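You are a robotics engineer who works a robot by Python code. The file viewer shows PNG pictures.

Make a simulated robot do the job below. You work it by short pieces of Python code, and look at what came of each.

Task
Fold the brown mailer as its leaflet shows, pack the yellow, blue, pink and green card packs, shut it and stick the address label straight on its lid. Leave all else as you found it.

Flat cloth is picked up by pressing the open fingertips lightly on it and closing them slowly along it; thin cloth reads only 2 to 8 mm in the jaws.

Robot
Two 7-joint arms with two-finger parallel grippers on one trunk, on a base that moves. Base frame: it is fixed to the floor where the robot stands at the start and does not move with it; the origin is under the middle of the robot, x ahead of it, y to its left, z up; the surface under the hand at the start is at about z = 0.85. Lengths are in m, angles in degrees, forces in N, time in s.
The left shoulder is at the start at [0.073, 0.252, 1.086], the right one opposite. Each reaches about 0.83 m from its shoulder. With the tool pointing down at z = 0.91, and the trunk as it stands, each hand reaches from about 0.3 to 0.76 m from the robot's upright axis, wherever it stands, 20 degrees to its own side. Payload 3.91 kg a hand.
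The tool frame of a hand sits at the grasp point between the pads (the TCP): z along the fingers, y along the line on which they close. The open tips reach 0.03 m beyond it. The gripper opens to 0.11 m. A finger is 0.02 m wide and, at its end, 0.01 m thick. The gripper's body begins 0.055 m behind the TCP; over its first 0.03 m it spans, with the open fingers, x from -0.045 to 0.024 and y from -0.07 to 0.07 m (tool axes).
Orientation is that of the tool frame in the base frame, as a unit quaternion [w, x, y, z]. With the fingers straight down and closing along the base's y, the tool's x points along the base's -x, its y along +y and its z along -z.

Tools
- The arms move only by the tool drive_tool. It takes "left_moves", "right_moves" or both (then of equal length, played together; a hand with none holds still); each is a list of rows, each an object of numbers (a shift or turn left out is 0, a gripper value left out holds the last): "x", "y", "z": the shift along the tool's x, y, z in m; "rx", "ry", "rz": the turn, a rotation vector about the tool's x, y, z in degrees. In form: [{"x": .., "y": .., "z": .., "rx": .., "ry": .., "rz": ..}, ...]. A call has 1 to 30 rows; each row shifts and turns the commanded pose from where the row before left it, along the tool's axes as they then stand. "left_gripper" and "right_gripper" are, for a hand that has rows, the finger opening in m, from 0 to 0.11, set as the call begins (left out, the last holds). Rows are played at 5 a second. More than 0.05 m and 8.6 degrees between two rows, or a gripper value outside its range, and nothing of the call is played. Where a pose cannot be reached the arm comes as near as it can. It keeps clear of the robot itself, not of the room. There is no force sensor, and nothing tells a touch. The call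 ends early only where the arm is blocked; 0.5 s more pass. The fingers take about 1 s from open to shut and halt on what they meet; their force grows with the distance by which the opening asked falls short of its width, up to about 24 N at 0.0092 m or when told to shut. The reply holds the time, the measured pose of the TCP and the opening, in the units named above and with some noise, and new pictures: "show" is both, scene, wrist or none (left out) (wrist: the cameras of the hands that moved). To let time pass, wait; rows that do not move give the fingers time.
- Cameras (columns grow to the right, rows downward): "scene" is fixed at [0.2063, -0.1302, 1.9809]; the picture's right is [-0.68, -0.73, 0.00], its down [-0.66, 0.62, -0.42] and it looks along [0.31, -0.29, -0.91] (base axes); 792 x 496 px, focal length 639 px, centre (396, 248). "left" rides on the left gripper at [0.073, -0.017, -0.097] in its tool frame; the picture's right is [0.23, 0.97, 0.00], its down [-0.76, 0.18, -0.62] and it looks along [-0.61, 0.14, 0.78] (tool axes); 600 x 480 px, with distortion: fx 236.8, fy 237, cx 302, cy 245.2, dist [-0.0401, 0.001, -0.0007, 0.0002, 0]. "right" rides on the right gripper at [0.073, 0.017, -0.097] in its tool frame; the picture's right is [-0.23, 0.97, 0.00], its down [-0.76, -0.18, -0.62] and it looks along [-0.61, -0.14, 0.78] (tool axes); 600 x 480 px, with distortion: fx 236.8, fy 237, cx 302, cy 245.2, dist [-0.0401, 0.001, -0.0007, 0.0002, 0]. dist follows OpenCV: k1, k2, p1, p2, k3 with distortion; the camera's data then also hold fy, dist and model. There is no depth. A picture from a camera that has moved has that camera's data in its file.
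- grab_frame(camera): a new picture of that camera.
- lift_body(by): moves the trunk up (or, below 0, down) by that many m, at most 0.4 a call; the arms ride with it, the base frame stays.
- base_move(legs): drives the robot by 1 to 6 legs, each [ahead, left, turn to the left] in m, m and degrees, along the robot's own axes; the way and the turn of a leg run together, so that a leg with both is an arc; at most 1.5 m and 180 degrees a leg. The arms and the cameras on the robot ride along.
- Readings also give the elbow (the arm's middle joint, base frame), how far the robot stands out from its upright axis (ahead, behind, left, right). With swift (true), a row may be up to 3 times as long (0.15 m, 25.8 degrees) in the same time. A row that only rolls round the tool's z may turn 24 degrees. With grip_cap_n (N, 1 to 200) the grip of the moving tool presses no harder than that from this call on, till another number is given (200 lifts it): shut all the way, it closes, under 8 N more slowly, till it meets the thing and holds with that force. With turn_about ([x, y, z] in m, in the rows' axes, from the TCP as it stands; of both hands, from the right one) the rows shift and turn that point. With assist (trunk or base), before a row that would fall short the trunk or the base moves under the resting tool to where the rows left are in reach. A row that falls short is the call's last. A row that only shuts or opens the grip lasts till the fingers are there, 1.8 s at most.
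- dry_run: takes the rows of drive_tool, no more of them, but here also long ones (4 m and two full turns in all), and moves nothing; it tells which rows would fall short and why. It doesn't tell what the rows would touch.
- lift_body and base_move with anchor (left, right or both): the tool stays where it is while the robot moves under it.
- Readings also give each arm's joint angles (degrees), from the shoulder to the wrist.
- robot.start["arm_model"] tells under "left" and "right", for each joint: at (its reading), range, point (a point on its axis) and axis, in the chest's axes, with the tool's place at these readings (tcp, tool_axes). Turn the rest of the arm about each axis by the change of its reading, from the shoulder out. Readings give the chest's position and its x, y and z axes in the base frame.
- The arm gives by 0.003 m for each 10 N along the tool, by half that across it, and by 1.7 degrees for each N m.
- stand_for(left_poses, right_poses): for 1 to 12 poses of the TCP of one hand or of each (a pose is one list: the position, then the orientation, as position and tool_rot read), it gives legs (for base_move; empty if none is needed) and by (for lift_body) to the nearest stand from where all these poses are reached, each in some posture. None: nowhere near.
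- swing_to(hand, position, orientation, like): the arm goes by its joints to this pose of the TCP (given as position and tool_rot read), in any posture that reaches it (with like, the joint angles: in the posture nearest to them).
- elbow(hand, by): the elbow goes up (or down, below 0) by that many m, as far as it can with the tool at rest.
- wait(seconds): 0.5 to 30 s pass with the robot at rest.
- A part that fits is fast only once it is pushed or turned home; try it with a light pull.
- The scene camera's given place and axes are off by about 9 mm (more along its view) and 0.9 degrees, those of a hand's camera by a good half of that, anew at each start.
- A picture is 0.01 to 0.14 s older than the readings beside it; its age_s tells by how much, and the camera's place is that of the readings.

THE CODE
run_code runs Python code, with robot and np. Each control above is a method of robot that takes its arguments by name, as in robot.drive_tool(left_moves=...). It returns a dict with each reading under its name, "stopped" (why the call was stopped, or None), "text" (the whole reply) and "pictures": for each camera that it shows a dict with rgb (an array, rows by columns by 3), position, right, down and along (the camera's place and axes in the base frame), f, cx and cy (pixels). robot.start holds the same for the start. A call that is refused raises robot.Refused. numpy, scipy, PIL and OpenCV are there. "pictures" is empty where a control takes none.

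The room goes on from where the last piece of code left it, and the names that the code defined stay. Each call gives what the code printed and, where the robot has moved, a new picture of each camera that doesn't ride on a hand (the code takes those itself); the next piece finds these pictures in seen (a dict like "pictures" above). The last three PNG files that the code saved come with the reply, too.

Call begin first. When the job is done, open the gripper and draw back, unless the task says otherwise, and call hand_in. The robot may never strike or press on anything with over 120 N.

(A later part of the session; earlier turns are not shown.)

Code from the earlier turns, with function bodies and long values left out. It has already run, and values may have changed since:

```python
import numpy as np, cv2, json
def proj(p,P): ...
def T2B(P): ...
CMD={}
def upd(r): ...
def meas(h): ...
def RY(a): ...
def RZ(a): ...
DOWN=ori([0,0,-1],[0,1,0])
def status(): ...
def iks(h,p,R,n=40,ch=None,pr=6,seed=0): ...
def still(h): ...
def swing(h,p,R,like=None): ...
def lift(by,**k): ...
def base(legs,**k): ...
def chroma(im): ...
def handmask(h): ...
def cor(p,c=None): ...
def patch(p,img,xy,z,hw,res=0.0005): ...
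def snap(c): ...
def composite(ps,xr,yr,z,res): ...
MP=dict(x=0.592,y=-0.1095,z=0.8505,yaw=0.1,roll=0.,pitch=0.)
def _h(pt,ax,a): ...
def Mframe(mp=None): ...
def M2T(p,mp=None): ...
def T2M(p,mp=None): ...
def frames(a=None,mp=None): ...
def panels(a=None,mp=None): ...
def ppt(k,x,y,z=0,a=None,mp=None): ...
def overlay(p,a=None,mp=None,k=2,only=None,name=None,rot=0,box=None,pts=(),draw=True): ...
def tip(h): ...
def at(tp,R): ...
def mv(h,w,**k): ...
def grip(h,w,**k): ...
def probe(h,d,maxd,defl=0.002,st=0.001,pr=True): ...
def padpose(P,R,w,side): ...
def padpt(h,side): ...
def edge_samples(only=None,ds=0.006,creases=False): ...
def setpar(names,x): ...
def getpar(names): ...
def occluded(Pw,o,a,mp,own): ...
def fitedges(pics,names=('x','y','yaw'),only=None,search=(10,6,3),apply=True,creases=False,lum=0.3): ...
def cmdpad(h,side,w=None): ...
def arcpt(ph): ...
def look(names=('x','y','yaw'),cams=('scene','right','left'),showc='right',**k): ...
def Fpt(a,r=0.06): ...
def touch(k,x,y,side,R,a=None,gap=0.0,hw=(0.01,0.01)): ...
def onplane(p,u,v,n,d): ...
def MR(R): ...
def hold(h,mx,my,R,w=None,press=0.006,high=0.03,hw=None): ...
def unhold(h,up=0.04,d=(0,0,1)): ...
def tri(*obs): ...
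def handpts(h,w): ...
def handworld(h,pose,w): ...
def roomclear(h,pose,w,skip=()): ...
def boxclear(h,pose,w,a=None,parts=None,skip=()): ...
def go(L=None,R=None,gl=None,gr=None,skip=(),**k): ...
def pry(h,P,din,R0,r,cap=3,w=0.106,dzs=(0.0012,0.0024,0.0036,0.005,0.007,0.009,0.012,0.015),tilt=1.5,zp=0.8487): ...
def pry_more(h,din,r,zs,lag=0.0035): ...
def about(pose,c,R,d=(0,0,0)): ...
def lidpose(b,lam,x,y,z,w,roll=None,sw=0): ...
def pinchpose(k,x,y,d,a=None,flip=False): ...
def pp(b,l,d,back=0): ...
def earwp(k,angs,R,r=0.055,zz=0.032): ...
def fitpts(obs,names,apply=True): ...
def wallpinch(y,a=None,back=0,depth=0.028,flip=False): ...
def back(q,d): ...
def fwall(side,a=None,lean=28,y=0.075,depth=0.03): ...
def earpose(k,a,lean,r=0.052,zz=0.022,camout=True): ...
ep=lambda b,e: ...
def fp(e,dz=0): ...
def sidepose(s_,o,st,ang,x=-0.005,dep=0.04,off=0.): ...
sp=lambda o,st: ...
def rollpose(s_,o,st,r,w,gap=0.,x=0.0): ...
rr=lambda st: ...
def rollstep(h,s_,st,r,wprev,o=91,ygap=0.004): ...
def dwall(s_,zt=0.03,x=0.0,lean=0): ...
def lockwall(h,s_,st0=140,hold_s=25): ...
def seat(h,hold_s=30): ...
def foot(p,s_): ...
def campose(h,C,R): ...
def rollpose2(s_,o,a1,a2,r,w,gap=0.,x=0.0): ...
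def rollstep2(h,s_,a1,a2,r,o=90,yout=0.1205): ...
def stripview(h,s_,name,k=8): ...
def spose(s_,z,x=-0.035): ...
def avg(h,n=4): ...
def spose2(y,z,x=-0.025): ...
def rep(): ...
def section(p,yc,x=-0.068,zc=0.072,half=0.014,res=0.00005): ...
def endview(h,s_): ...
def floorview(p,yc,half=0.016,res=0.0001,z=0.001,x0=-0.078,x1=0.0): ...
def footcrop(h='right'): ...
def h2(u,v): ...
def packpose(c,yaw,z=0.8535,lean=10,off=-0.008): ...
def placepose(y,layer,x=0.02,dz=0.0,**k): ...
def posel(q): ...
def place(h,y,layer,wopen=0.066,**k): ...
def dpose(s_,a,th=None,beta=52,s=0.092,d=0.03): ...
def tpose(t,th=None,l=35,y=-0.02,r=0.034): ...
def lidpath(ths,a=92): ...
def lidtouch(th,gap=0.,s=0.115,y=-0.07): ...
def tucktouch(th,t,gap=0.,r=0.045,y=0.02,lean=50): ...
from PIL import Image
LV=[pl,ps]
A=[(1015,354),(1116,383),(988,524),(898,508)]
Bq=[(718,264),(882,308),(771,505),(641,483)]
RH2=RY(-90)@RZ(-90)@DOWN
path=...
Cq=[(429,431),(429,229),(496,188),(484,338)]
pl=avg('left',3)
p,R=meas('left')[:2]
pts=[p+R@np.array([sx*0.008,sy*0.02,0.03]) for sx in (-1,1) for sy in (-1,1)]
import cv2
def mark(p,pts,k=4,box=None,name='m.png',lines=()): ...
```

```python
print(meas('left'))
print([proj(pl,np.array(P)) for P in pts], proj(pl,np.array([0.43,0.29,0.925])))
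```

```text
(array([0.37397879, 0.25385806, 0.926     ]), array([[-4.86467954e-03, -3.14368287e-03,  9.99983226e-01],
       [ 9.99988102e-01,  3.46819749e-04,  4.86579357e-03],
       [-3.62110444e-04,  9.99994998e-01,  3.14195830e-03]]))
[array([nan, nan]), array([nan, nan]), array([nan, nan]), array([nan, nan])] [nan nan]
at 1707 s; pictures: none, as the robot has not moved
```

```python
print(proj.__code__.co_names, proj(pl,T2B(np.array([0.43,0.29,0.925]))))
def projT(p,P): return np.array(proj(p,T2B(np.array(P,float)))).ravel()[:2]
def mark(p,pts,k=4,box=None,name='m.png',lines=()):
    im=np.clip(p['rgb'],0,255).astype(np.uint8)
    im=cv2.resize(im,None,fx=k,fy=k,interpolation=cv2.INTER_CUBIC)
    def dot(P,r,c):
        uv=projT(p,P)
        if np.all(np.isfinite(uv)): cv2.circle(im,(int(round((uv[0]+.5)*k-.5)),int(round((uv[1]+.5)*k-.5))),r,c,-1)
    for P in pts: dot(P,2,(255,0,0))
    for L in lines:
        L=np.array(L)
        for a,b in zip(L,np.roll(L,-1,0)):
            for t in np.linspace(0,1,25): dot(a*(1-t)+b*t,1,(0,255,255))
    if box: im=im[box[1]*k:box[3]*k,box[0]*k:box[2]*k]
    Image.fromarray(im).save(name)
mark(pl,pts+[(0.430,0.2935,0.925),(0.430,0.218,0.925)],k=5,box=(200,90,400,260))
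```

```text
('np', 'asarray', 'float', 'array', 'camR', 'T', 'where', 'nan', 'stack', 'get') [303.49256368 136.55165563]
at 1707 s; pictures: m.png
```

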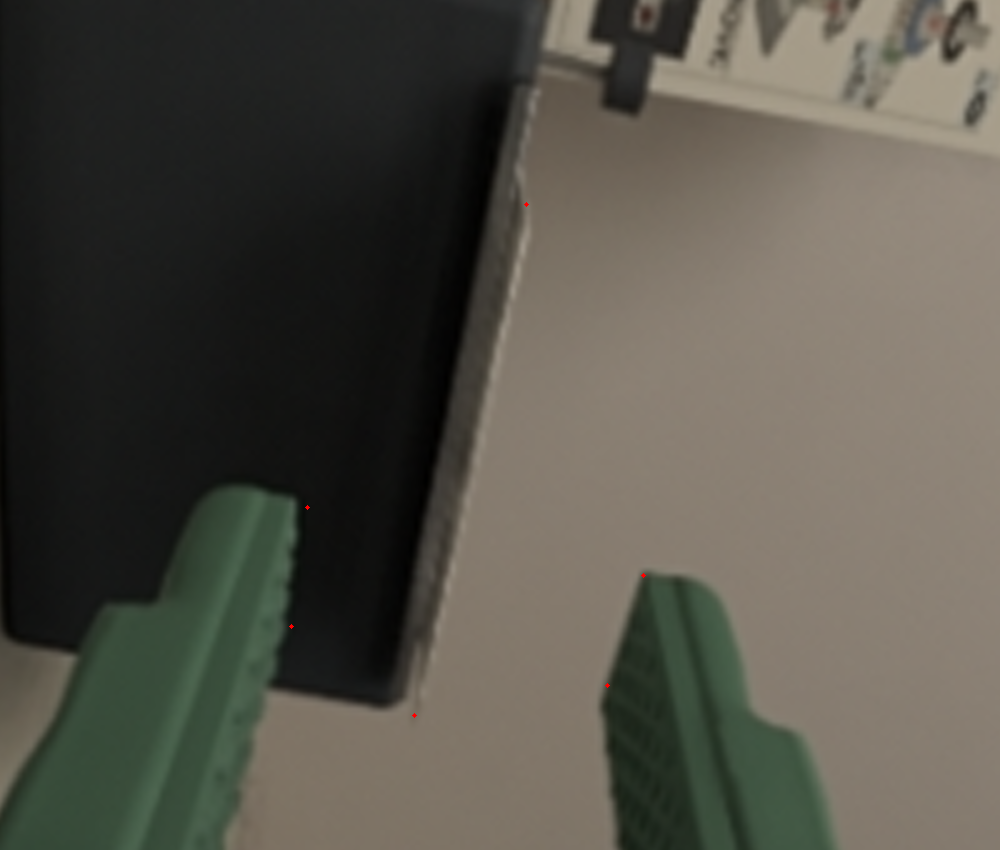

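```python
PL=np.array([0.416,0.2555,0.926])
go(L=(PL-np.array([0.02,0,0]),RH2),gl=0.022,skip=('disp',),fix=True)
go(L=(PL,RH2),skip=('disp',),fix=True,step=0.01)
pl=avg('left',2); mark(pl,[(0.430,0.2935,0.926),(0.430,0.218,0.926)],k=5,box=(200,90,400,290))
print(meas('left'))
```

```text
left pos [0.3945 0.2543 0.9271] err mm [-1.5 -1.2  1.1] deg [-0.  -0.2  0.3] w 0.0218 q [54.4, 50.8, -100.3, 106.1, -53.3, -73.3, 31.8] elb [0.1  0.49 1.1 ]
right pos [ 0.3752 -0.2241  1.0802] err mm [-0.2 -0.1 -0.1] deg [0. 0. 0.] w 0.0001 q [85.4, 42.8, -72.8, 102.4, 83.6, -100.6, 57.7] elb [ 0.19 -0.46  1.22]
left pos [0.415  0.2545 0.9269] err mm [-1.  -1.   0.9] deg [-0.  -0.2  0.3] w 0.0218 q [55.3, 49.6, -99.0, 103.0, -52.2, -70.8, 32.4] elb [0.11 0.48 1.1 ]
right pos [ 0.3757 -0.2244  1.0799] err mm [ 0.4 -0.4 -0.4] deg [0.1 0.1 0. ] w 0.0001 q [85.4, 42.8, -72.8, 102.4, 83.6, -100.6, 57.7] elb [ 0.19 -0.46  1.22]
(array([0.41496791, 0.25448395, 0.9269    ]), array([[-4.86467954e-03, -3.14368287e-03,  9.99983226e-01],
       [ 9.99988102e-01,  3.46819749e-04,  4.86579357e-03],
       [-3.62110444e-04,  9.99994998e-01,  3.14195830e-03]]))
at 1708 s; pictures: scene, m.png
```

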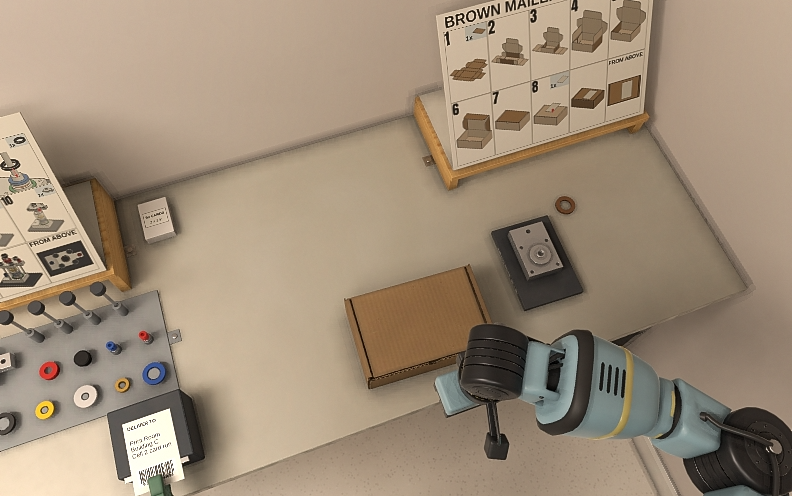

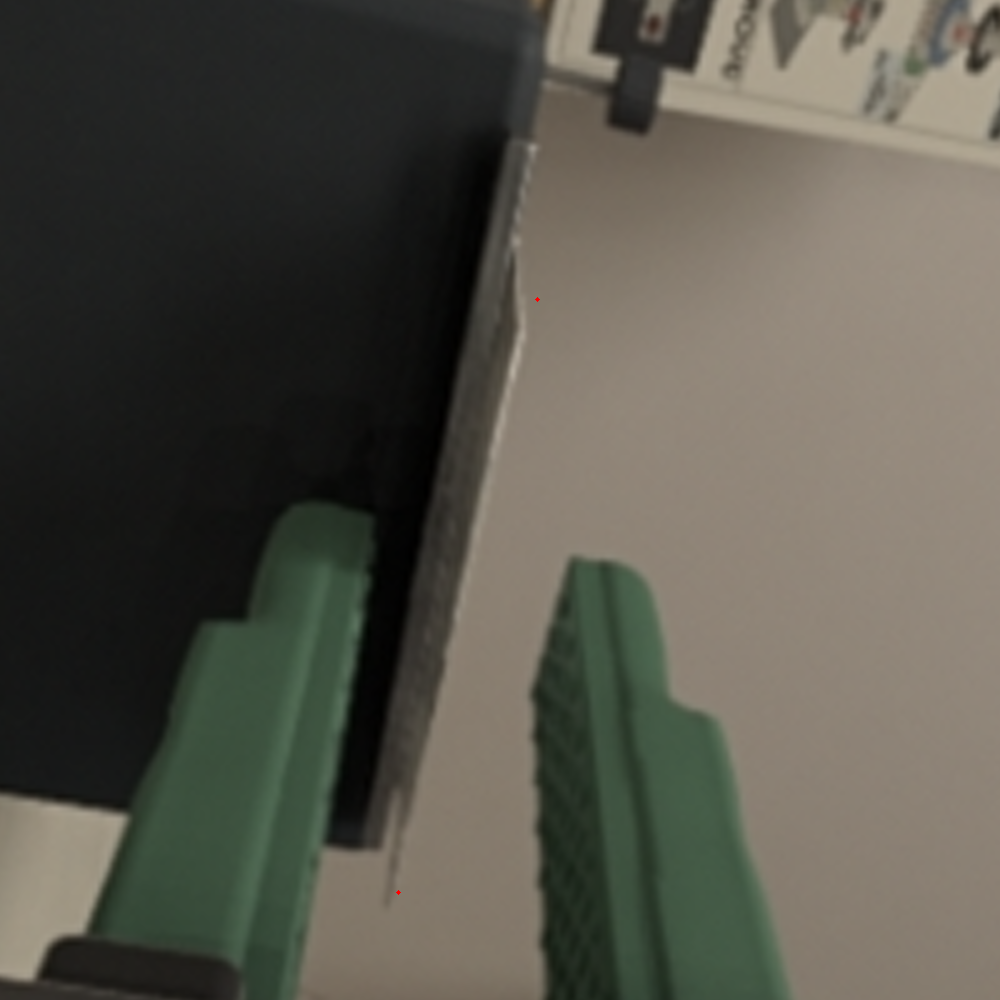

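```python
print(tri((LV[2],*h2(882,308)),(LV[3],*h2(429,229)),(pl,304.5,156.1)))
print(tri((LV[2],*h2(718,264)),(LV[3],*h2(429,431)),(pl,276.7,271.1)))
ps0=avg('scene',3)
grip('left',0.0); upd(robot.wait(seconds=1.0)); status()
GR=meas('left')
pl=avg('left',2); mark(pl,[],k=5,box=(200,90,400,290))
ps1=avg('scene',3)
im=np.hstack([np.clip(q['rgb'],0,255).astype(np.uint8)[380:496,95:215] for q in (ps0,ps1)])
Image.fromarray(im).resize((240*5,116*5),Image.LANCZOS).save('s.png')
```

```text
(array([0.42916995, 0.29224728, 0.92584006]), [array([-1.3, -1.1]), array([0.8, 0.9]), array([ 1.5, -3.4])])
(array([0.42971423, 0.21816293, 0.92519445]), [array([-0.2, -0.9]), array([-0.6,  1.8]), array([ 1.2, -3.2])])
left pos [0.4149 0.2546 0.9269] err mm [-1.1 -0.9  0.9] deg [-0.  -0.2  0.3] w 0.0 q [55.4, 49.5, -99.0, 103.0, -52.2, -70.8, 32.4] elb [0.11 0.48 1.1 ]
right pos [ 0.3754 -0.2242  1.08  ] err mm [ 0.1 -0.2 -0.3] deg [0.1 0.1 0. ] w 0.0001 q [85.4, 42.8, -72.8, 102.4, 83.6, -100.6, 57.7] elb [ 0.19 -0.46  1.22]
at 1710 s; pictures: scene, m.png, s.png
```

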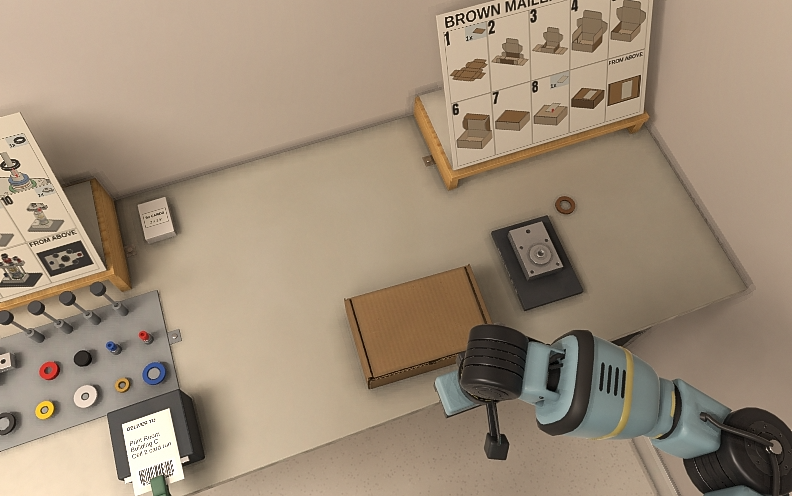

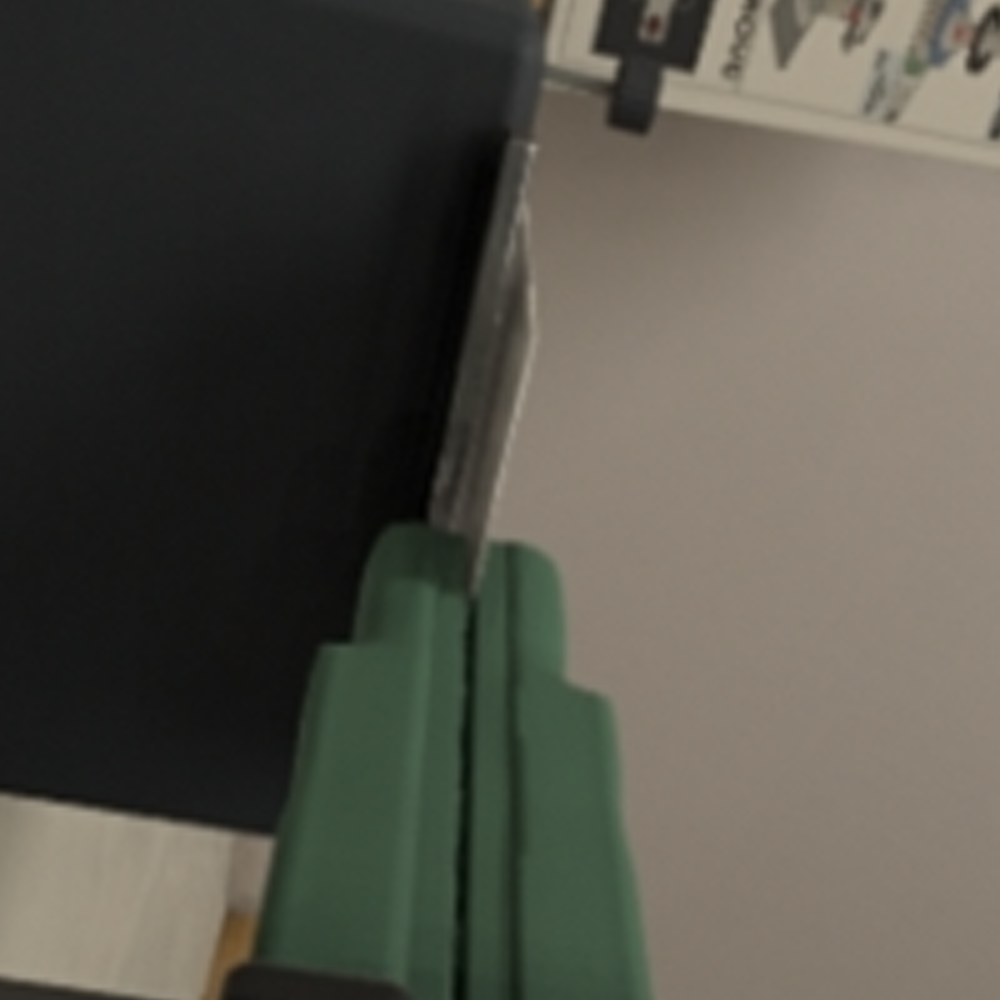

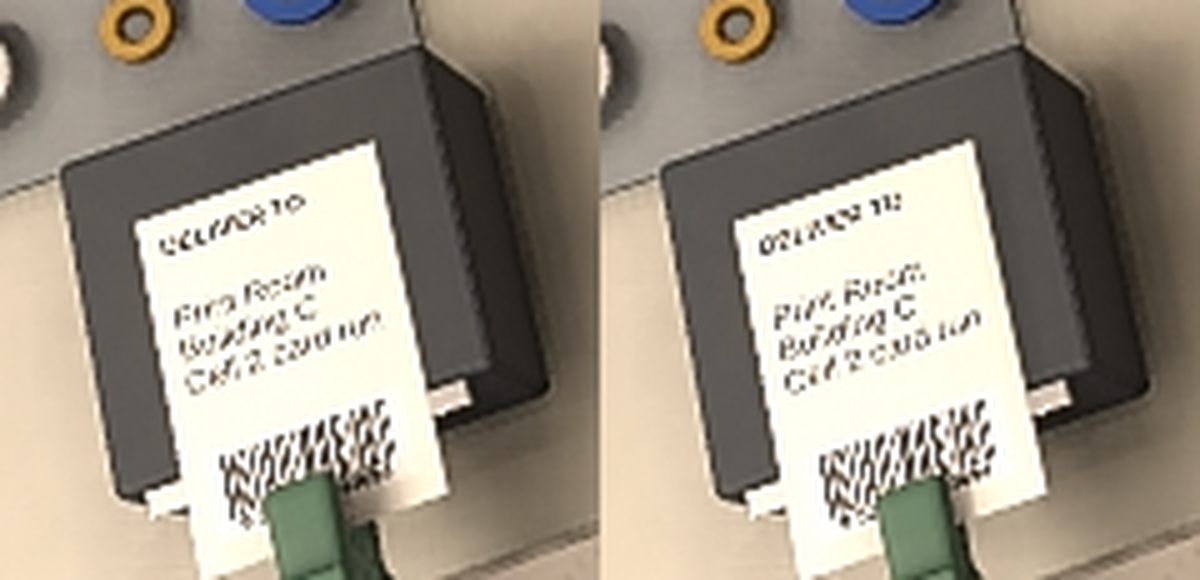

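```python
p0,R0=CMD['left']
go(L=[(p0+np.array([-0.001,0,0.003]),R0),(p0+np.array([-0.003,0,0.007]),R0)],skip=('disp',),step=0.004)
pl=avg('left',2); mark(pl,[],k=5,box=(200,90,400,290))
ps1=avg('scene',3)
im=np.hstack([np.clip(q['rgb'],0,255).astype(np.uint8)[380:496,95:215] for q in (ps0,ps1)])
Image.fromarray(im).resize((240*5,116*5),Image.LANCZOS).save('s.png')
```

```text
left pos [0.4135 0.2538 0.9339] err mm [ 0.5 -1.7  0.9] deg [-0.1 -0.2  0.5] w 0.0 q [55.5, 50.4, -98.8, 104.7, -51.9, -71.1, 31.5] elb [0.11 0.48 1.1 ]
right pos [ 0.3754 -0.2242  1.0801] err mm [ 0.1 -0.2 -0.2] deg [0.1 0.1 0. ] w 0.0001 q [85.4, 42.8, -72.8, 102.4, 83.6, -100.6, 57.7] elb [ 0.19 -0.46  1.22]
at 1711 s; pictures: scene, m.png, s.png
```

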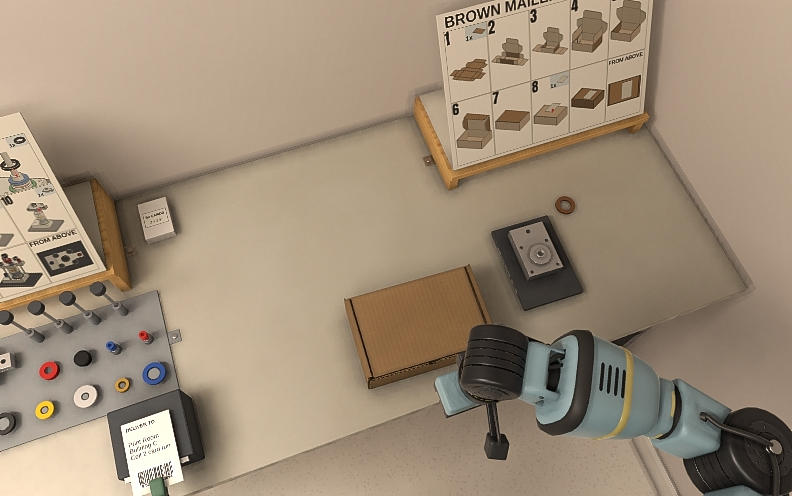

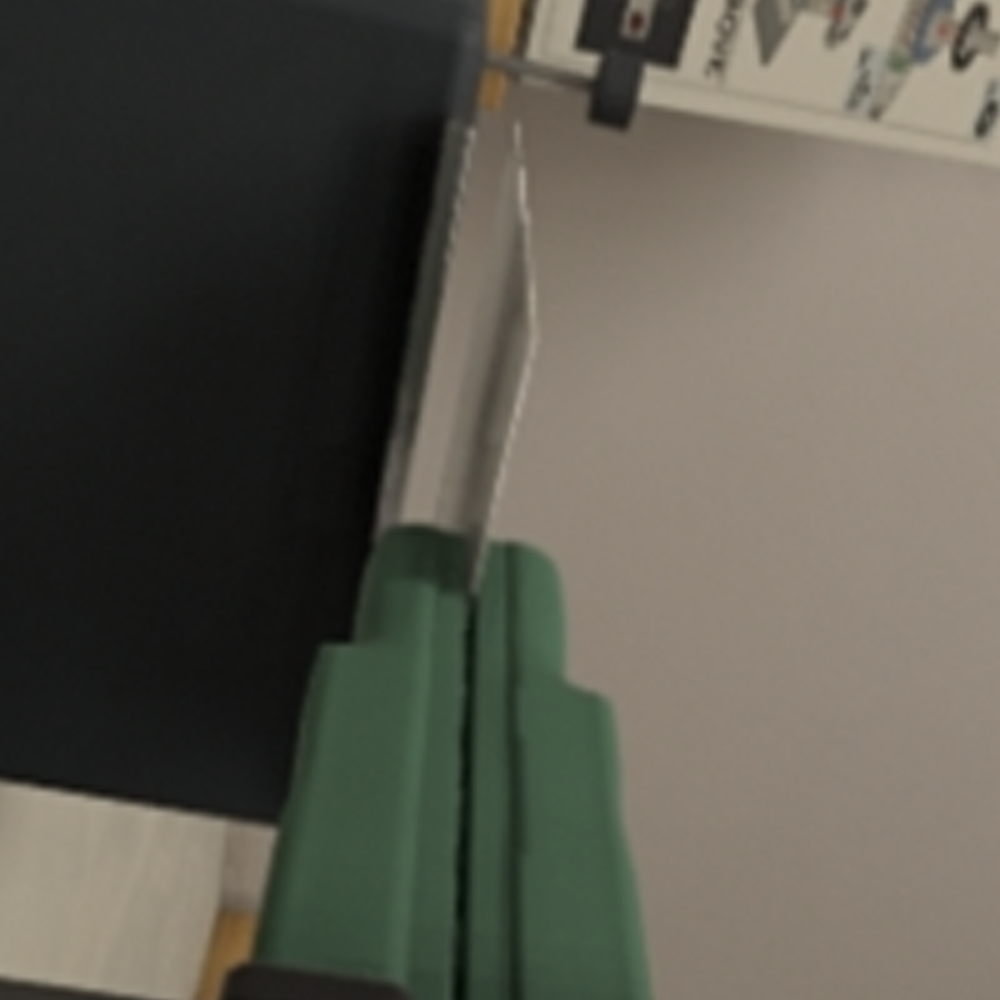

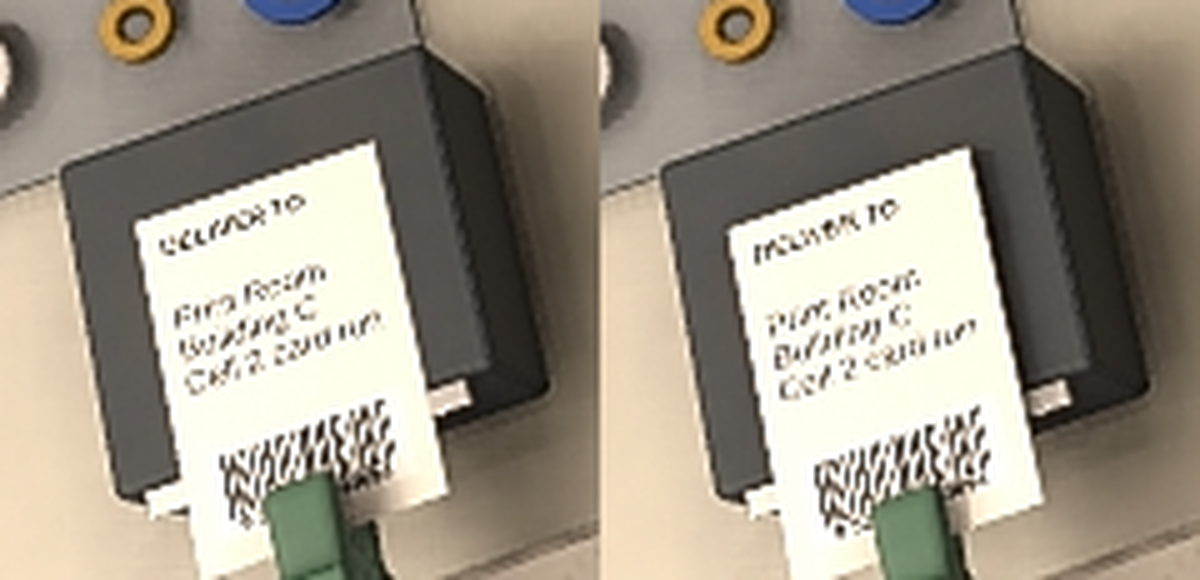

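```python
p0,R0=CMD['left']
go(L=[(p0+np.array([0,0,0.02]),R0),(p0+np.array([0,0,0.075]),R0)],skip=('disp',),step=0.015)
b0=np.array([-0.073,-0.01,0])
RPL=RZ(MP['yaw'])@RY(12)@RH2
for bx,by in ((-0.07,-0.25),(-0.03,-0.25),(-0.03,-0.33),(0.0,-0.33)):
    print('base',bx,by)
    d=b0-np.array([bx,by,0])
    iks('left',np.array([0.48,-0.217,0.953])+d,RPL,pr=3)
    for ln in (0,20,35):
        print(' right lean',ln)
        iks('right',np.array([0.59,-0.223,0.955])+d,RY(-ln)@RZ(90)@DOWN,pr=1)
```

```text
left pos [0.4122 0.255  1.0081] err mm [-0.8 -0.5  0.1] deg [-0.1 -0.   0.2] w 0.0 q [61.4, 56.5, -96.2, 117.0, -43.8, -70.6, 22.7] elb [0.1  0.51 1.13]
right pos [ 0.3756 -0.2242  1.0799] err mm [ 0.2 -0.2 -0.4] deg [0.1 0.1 0. ] w 0.0001 q [85.4, 42.8, -72.8, 102.4, 83.6, -100.6, 57.7] elb [ 0.19 -0.46  1.22]
base -0.07 -0.25
margin 40 [ 60.  17. -90.  89. -26. -71.   7.] elbow [0.19 0.32 1.06]
margin 40 [ 63.  17. -93.  89. -24. -72.  10.] elbow [0.2  0.31 1.08]
margin 37 [ 43.  14. -66.  89. -37. -62. -10.] elbow [0.13 0.3  1.  ]
 right lean 0
none
 right lean 20
none
 right lean 35
margin 12 [ 83. -11. -94.  31.  55. -54. -35.] elbow [ 0.24 -0.17  1.18]
base -0.03 -0.25
margin 41 [ 46.  18. -76.  97. -35. -71.  -5.] elbow [0.14 0.32 1.01]
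margin 38 [ 57.  19. -89.  97. -29. -77.   5.] elbow [0.18 0.33 1.05]
margin 37 [ 35.  14. -62.  97. -41. -63. -15.] elbow [0.1  0.3  0.98]
 right lean 0
none
 right lean 20
margin 13 [ 84. -10. -89.  33.  65. -67. -42.] elbow [ 0.24 -0.17  1.19]
 right lean 35
margin 21 [ 84.  -2. -97.  54.  49. -61. -21.] elbow [ 0.25 -0.22  1.18]
base -0.03 -0.33
margin 39 [ 61.  32. -95. 105. -28. -74.  11.] elbow [0.17 0.4  1.08]
margin 39 [ 57.  32. -89. 105. -29. -72.   7.] elbow [0.16 0.4  1.07]
margin 39 [ 36.  28. -63. 105. -36. -61. -11.] elbow [0.09 0.38 1.  ]
 right lean 0
none
 right lean 20
none
 right lean 35
none
base 0.0 -0.33
margin 34 [ 59.  33. -96. 110. -30. -78.  10.] elbow [0.16 0.4  1.08]
margin 34 [ 33.  29. -64. 110. -38. -64. -11.] elbow [0.08 0.38 0.99]
margin 34 [ 45.  33. -79. 110. -35. -71.  -1.] elbow [0.12 0.4  1.03]
 right lean 0
none
 right lean 20
none
 right lean 35
margin 9 [  78.  -14.  -87.   45. -140.   66.  158.] elbow [ 0.23 -0.15  1.16]
at 1712 s; pictures: scene
```

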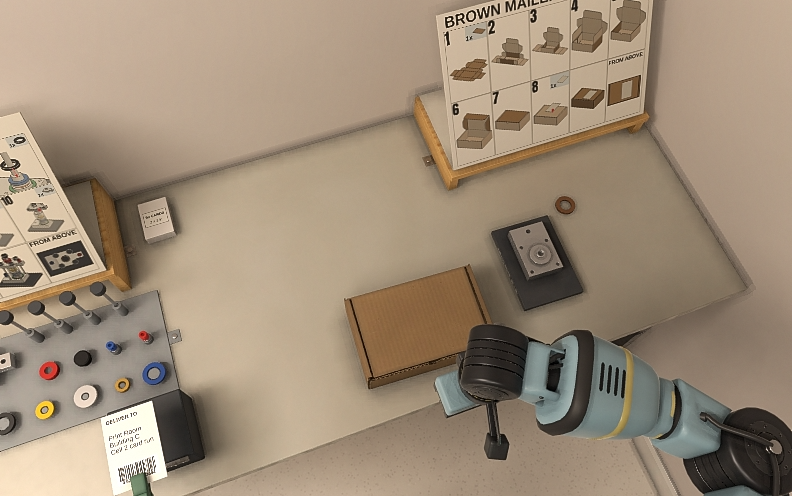

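```python
for bx,by in ((0.0,-0.15),(0.02,-0.18),(0.05,-0.18),(0.03,-0.12)):
    print('base',bx,by)
    d=b0-np.array([bx,by,0])
    iks('left',np.array([0.48,-0.217,0.953])+d,RPL,pr=2)
    iks('left',np.array([0.44,-0.217,0.963])+d,RPL,pr=1)
    for ln in (0,20):
        print(' right lean',ln)
        iks('right',np.array([0.59,-0.223,0.955])+d,RY(-ln)@RZ(90)@DOWN,pr=1)
```

```text
base 0.0 -0.15
margin 26 [ 58.   3. -94.  87. -28. -84.   6.] elbow [0.19 0.23 1.05]
margin 26 [ 52.   3. -87.  87. -33. -81.  -0.] elbow [0.17 0.23 1.02]
margin 27 [ 50.   4. -89.  95. -34. -87.  -2.] elbow [0.16 0.24 1.02]
 right lean 0
margin 25 [ 84.   2. -84.  38.  77. -83. -54.] elbow [ 0.25 -0.24  1.19]
 right lean 20
margin 37 [ 83.  14. -90.  67.  62. -71. -32.] elbow [ 0.25 -0.31  1.18]
base 0.02 -0.18
margin 32 [ 47.   9. -84.  95. -37. -82.  -3.] elbow [0.15 0.27 1.01]
margin 31 [ 52.   9. -89.  96. -33. -84.   1.] elbow [0.17 0.27 1.02]
margin 27 [ 24.   4. -65. 103. -53. -71. -22.] elbow [0.04 0.24 0.95]
 right lean 0
margin 25 [ 83.   2. -85.  44.  77. -84. -47.] elbow [ 0.25 -0.24  1.18]
 right lean 20
margin 35 [ 83.  12. -91.  70.  61. -72. -27.] elbow [ 0.25 -0.3   1.18]
base 0.05 -0.18
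margin 28 [ 48.   9. -88. 100. -37. -87.  -2.] elbow [0.15 0.27 1.01]
margin 27 [ 26.   4. -65. 100. -52. -70. -19.] elbow [0.05 0.24 0.95]
margin 31 [ 30.   8. -75. 106. -50. -81. -16.] elbow [0.07 0.26 0.96]
 right lean 0
margin 30 [ 88.   7. -96.  59. -94.  79. 142.] elbow [ 0.26 -0.27  1.21]
 right lean 20
margin 38 [ 83.  15. -92.  79.  59. -75. -21.] elbow [ 0.25 -0.32  1.18]
base 0.03 -0.12
margin 22 [ 52.  -1. -91.  86. -33. -86.   1.] elbow [0.17 0.21 1.03]
margin 22 [ 49.  -1. -87.  86. -36. -84.  -1.] elbow [0.15 0.21 1.01]
margin 22 [ 46.  -1. -88.  93. -39. -90.  -4.] elbow [0.14 0.21 1.  ]
 right lean 0
margin 36 [  91.   13. -101.   58.  -89.   76.  135.] elbow [ 0.26 -0.3   1.22]
 right lean 20
margin 43 [ 83.  22. -90.  80.  60. -72. -28.] elbow [ 0.24 -0.36  1.18]
at 1712 s; pictures: none, as the robot has not moved
```

```python
p0,R0=CMD['left']
go(L=(p0+np.array([0,0,0.02]),R0),skip=('disp',))
base([[0.10,-0.17,0]])
```

```text
left pos [0.4099 0.2532 1.028 ] err mm [-3.1 -2.3  0. ] deg [-0.1 -0.   0.2] w 0.0 q [62.5, 57.8, -95.0, 120.2, -41.5, -70.7, 20.2] elb [0.1  0.51 1.14]
right pos [ 0.3753 -0.2242  1.08  ] err mm [-0.  -0.2 -0.3] deg [0.1 0.1 0. ] w 0.0001 q [85.4, 42.8, -72.8, 102.4, 83.6, -100.6, 57.7] elb [ 0.19 -0.46  1.22]
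None [ 0.021 -0.166  0.   ] -24.0 [ 0.007 -0.17   1.262]
at 1715 s; pictures: scene
```

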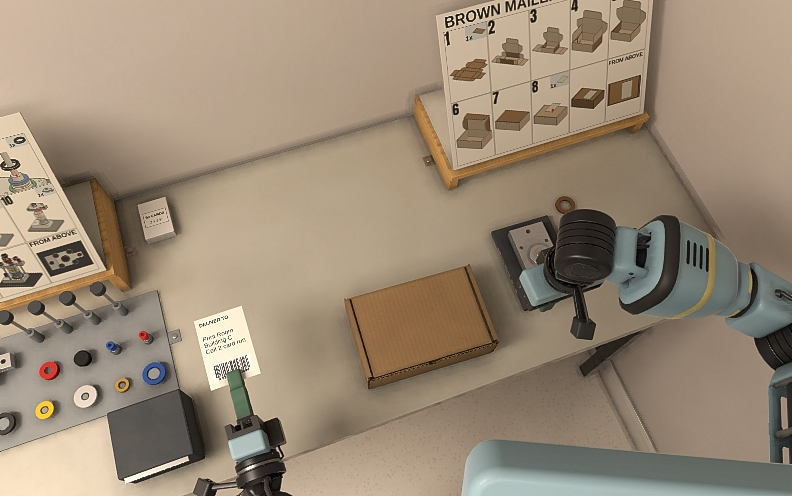

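```python
LAB0=np.array([[0.4295,0.2178,0.9268],[0.4295,0.2938,0.9268],[0.5430,0.2938,0.9268],[0.5430,0.2178,0.9268]])
LABt=(LAB0-GR[0])@GR[1]; LABt[:,1]=0
print(LABt)
def labpts(q=None):
    p,R=meas('left')[:2] if q is None else q
    return p+LABt@R.T
def labpose(h,tilt=12,dx=0,dy=0,dyaw=0):
    # far edge's middle at mailer (0.0567+dx, dy), height h (mailer z)
    R=RZ(MP['yaw']+dyaw)@RY(tilt)@RH2
    far=LABt[2:].mean(0)
    P=M2T(np.array([0.0567+dx,dy,h]))
    return (P-R@far,R)
q=labpose(0.115); print(q[0],T2M(labpts(q)[0]),T2M(labpts(q)[2]))
p0,R0=CMD['left']
go(L=[(np.array([0.47,-0.05,1.02]),RZ(MP['yaw'])@RY(6)@RH2),q],fix=True)
ps=avg('scene',3); pr=avg('right',3)
mark(ps,[],k=5,box=(320,240,520,420),name='s.png',lines=[labpts()])
mark(pr,[],k=2,name='r.png',lines=[labpts()])
```

```text
[[-0.03684572  0.          0.01439326]
 [ 0.03915337  0.          0.01476306]
 [ 0.03860123  0.          0.12826116]
 [-0.03739786  0.          0.12789136]]
[ 0.48322198 -0.21799524  0.99292855] [-0.05449875 -0.03744741  0.13863602] [0.05688086 0.03799955 0.11496156]
left pos [ 0.4824 -0.2217  0.9929] err mm [-0.9 -3.7 -0. ] deg [ 0.2 -0.  -0.3] w 0.0 q [59.4, 7.8, -92.3, 99.9, -25.9, -90.1, 0.4] elb [0.29 0.09 1.05]
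right pos [ 0.4731 -0.3888  1.0799] err mm [ 1.8 -2.8 -0.4] deg [0. 0. 0.] w 0.0001 q [85.4, 42.8, -72.8, 102.4, 83.6, -100.6, 57.7] elb [ 0.29 -0.63  1.22]
at 1718 s; pictures: scene, s.png, r.png
```

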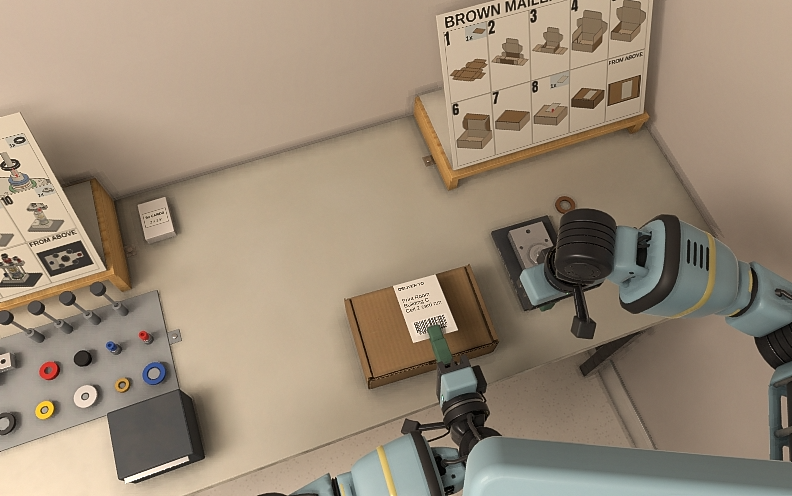

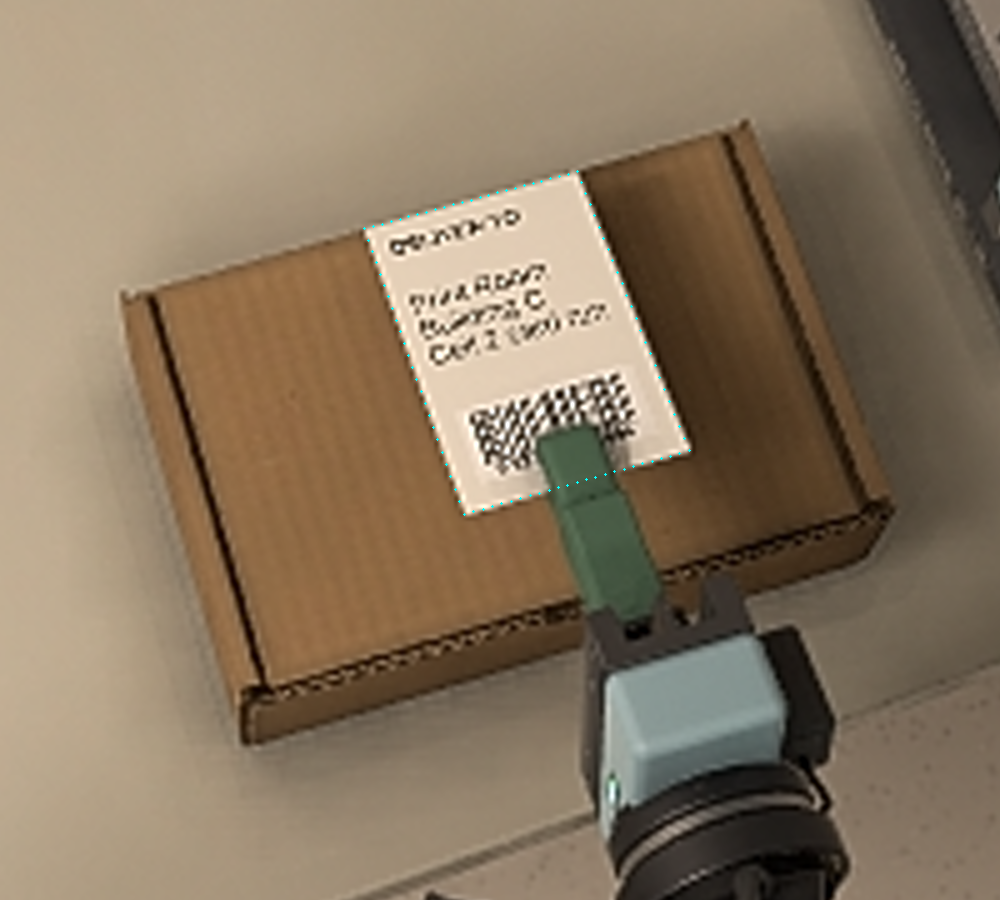

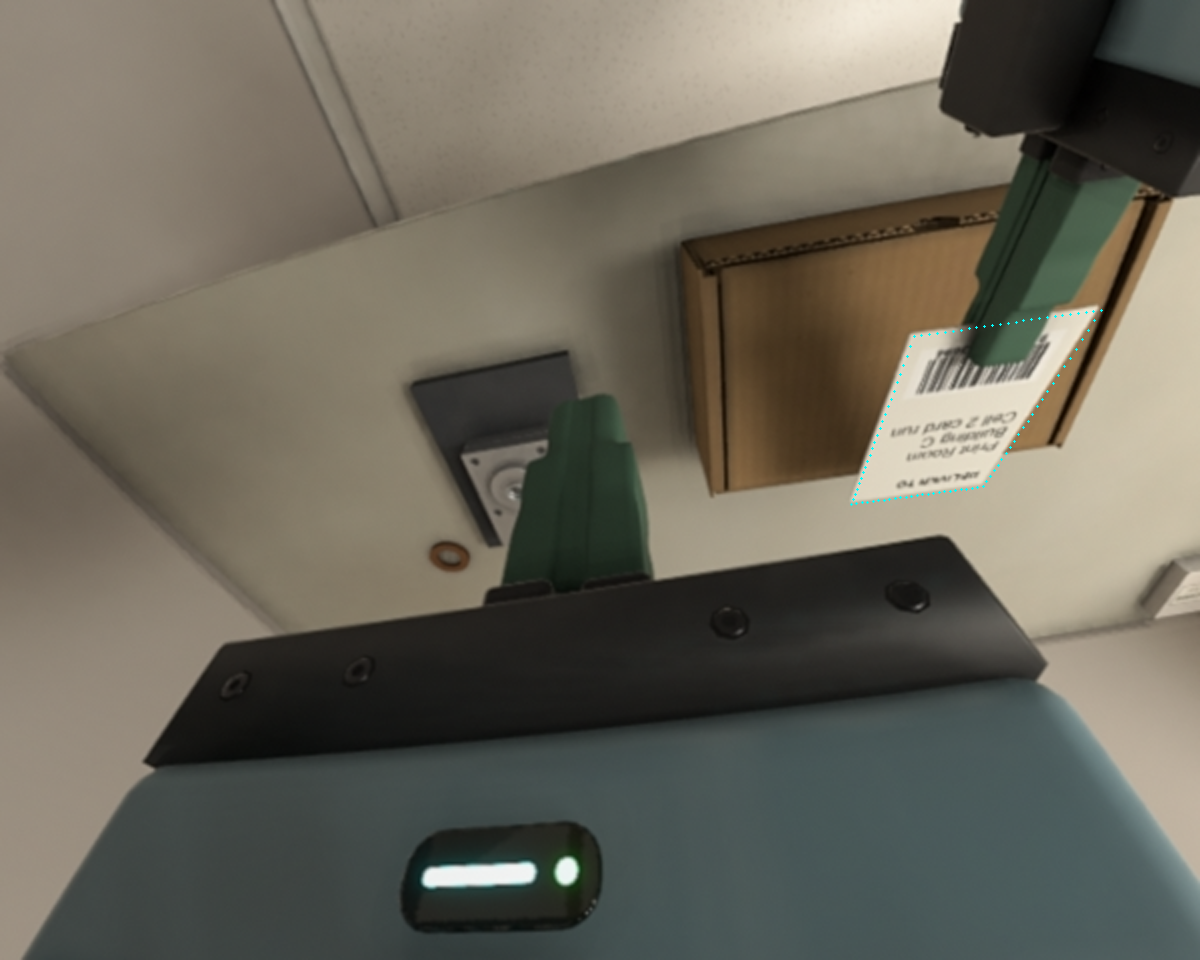

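```python
RPR=MR(RY(-8)@DOWN)
def rpress(x,z,y=0.0): return at(M2T(np.array([x,y,z])),RPR)
go(R=[rpress(0.04,0.19,-0.08),rpress(0.052,0.155)],gr=0.03,fix=True)
ps=avg('scene',3); pr=avg('right',3)
look(['x','y','yaw'],['scene','right'],[],only=['F','B','L','R','lid','L1','R1'],search=(5,3,2))
mark(pr,[],k=3,name='r.png',lines=[labpts()],box=(100,0,500,330))
overlay(pr,k=3,name='r2.png',box=(100,0,500,330),only=['lid','L1','R1','F'])
```

```text
left pos [ 0.4831 -0.2213  0.9936] err mm [-0.2 -3.3  0.7] deg [ 0.1 -0.1 -0.1] w 0.0 q [59.4, 7.7, -92.3, 99.8, -26.0, -90.1, 0.5] elb [0.29 0.09 1.05]
right pos [ 0.6008 -0.2238  1.0376] err mm [ 1.2 -0.8  1.6] deg [0.2 0.1 0.2] w 0.0303 q [87.2, 8.0, -77.7, 59.8, 69.9, -89.5, 52.4] elb [ 0.35 -0.44  1.21]
fit {'x': 0.5521, 'y': -0.2209, 'yaw': -3.0835} n 65 med 0.46
at 1720 s; pictures: scene, r.png, r2.png
```

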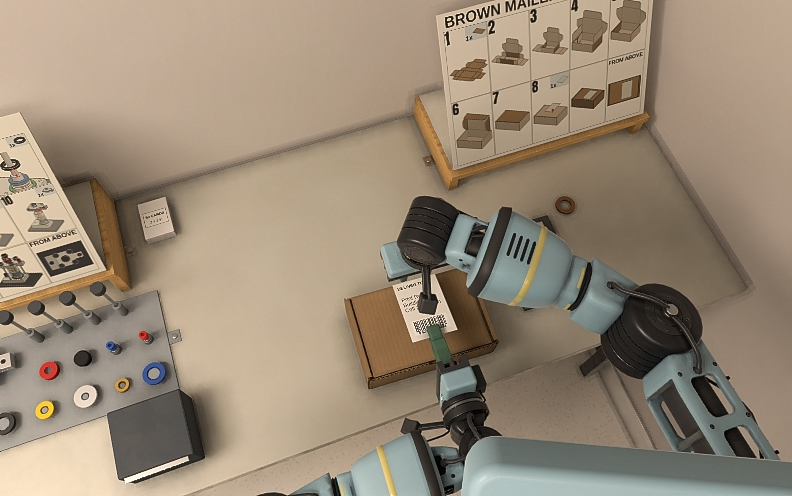

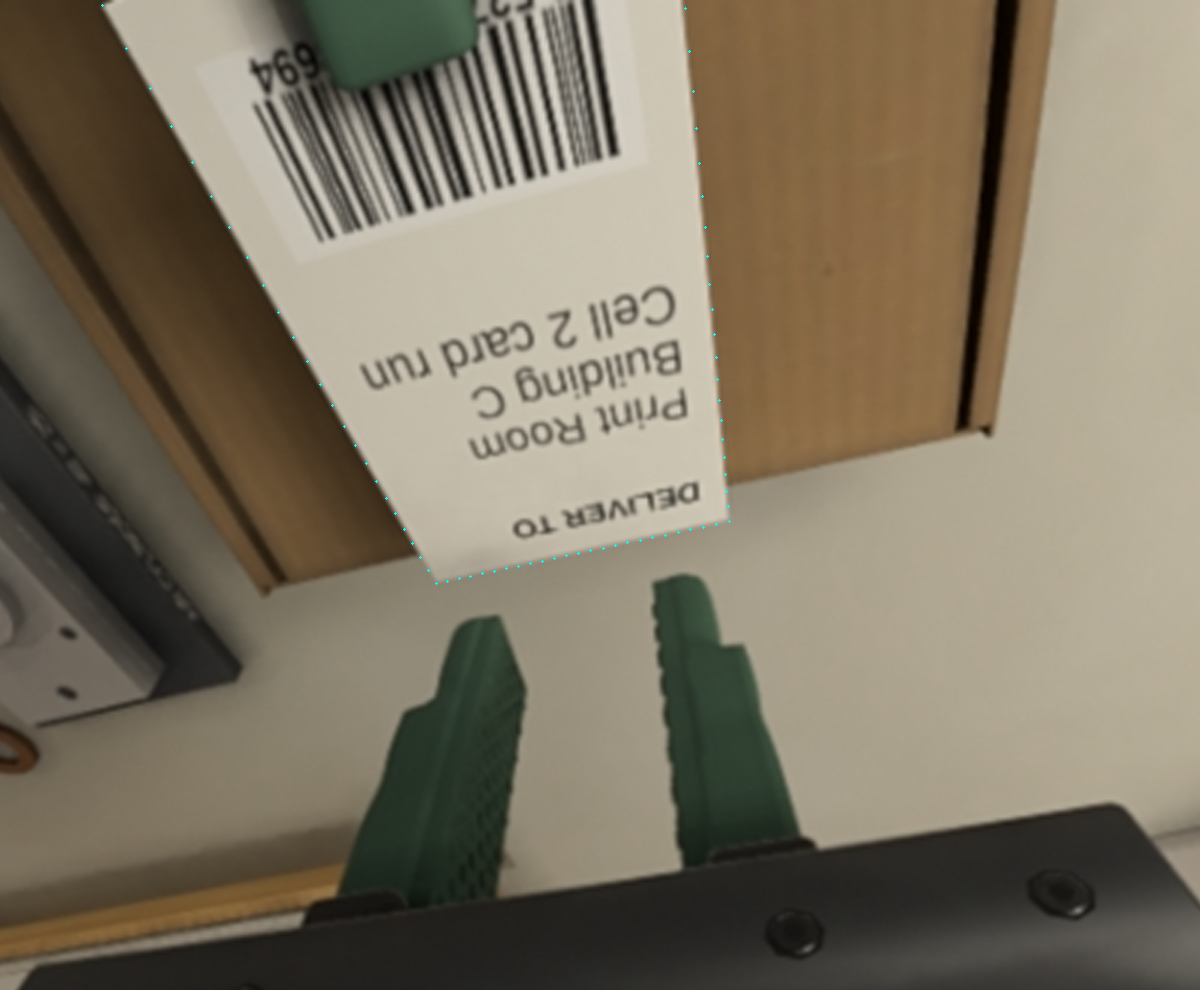

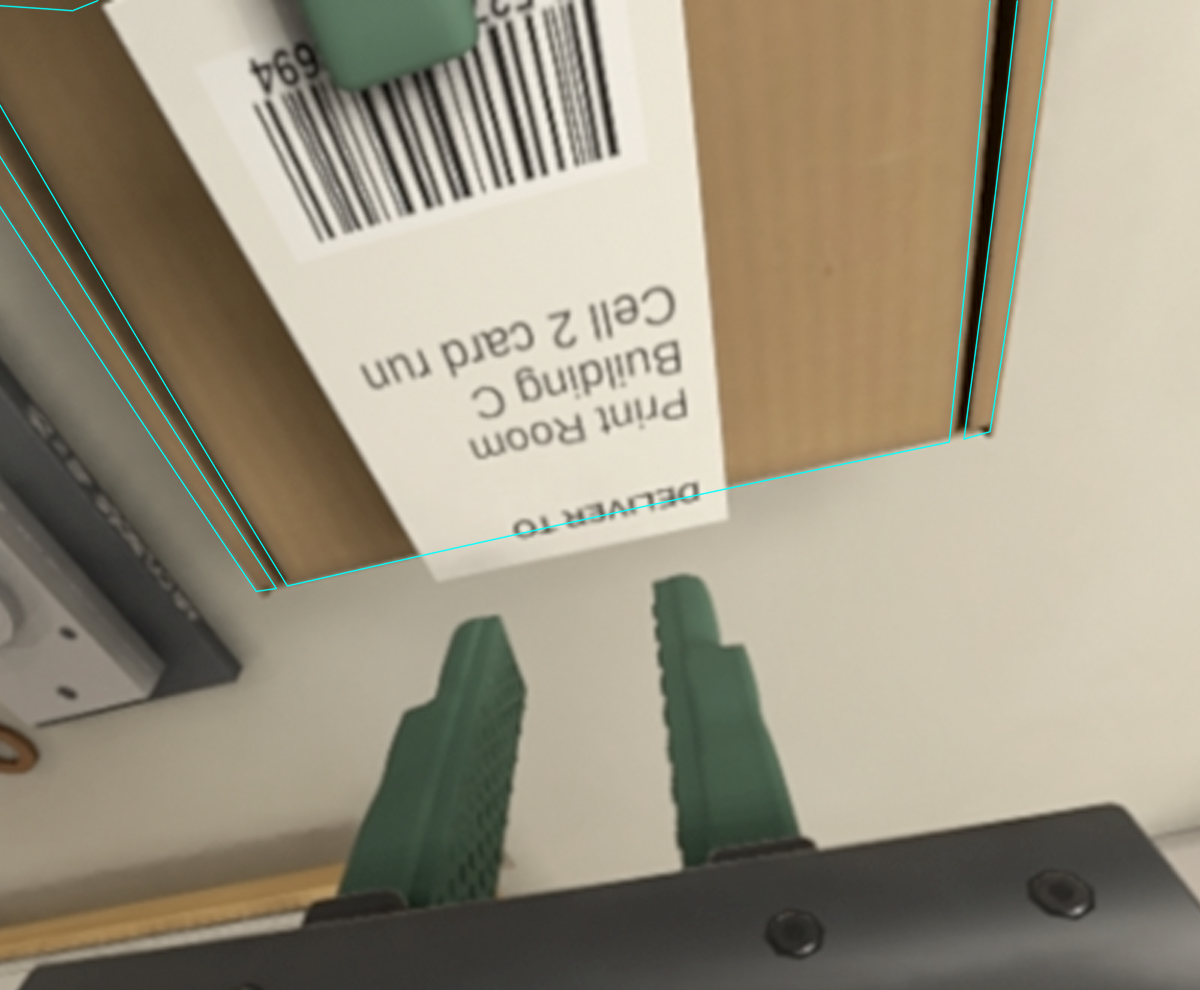

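```python
MP['yaw']=-2.9
q=labpose(0.082,10,dx=-0.0014)
go(L=[labpose(0.10,10,dx=-0.0014),q],fix=True,step=0.012)
def labrep():
    L=np.array([T2M(x) for x in labpts()])
    d=(L[2]+L[3]-L[0]-L[1])
    print('label corners mm',np.round(L*1000,1).tolist(),'yaw',round(np.degrees(np.arctan2(d[1],d[0])),2))
    return L
labrep()
pr=avg('right',3); pl=avg('left',3)
mark(pr,[],k=3,name='r.png',lines=[labpts(),[M2T(np.array(v)) for v in ((0.0704,-0.1046,0.075),(0.0704,0.1046,0.075),(-0.073,0.1046,0.071),(-0.073,-0.1046,0.071))]],box=(100,0,500,330))
mark(pl,[],k=4,name='l.png',box=(150,50,400,300),lines=[labpts()])
```

```text
left pos [ 0.4798 -0.2196  0.9568] err mm [-1.6 -1.7  1.3] deg [ 0.1  0.2 -0. ] w 0.0 q [56.2, 7.5, -95.0, 94.8, -31.5, -87.4, 5.2] elb [0.28 0.09 1.03]
right pos [ 0.5999 -0.2253  1.0368] err mm [ 0.4 -2.3  0.8] deg [0.2 0.1 0.2] w 0.0303 q [87.2, 8.2, -77.7, 60.0, 69.9, -89.5, 52.4] elb [ 0.35 -0.45  1.21]
label corners mm [[-58.2, -39.2, 102.9], [-57.8, 36.8, 102.9], [54.0, 36.2, 82.9], [53.6, -39.8, 82.9]] yaw -0.31
at 1721 s; pictures: scene, r.png, l.png
```

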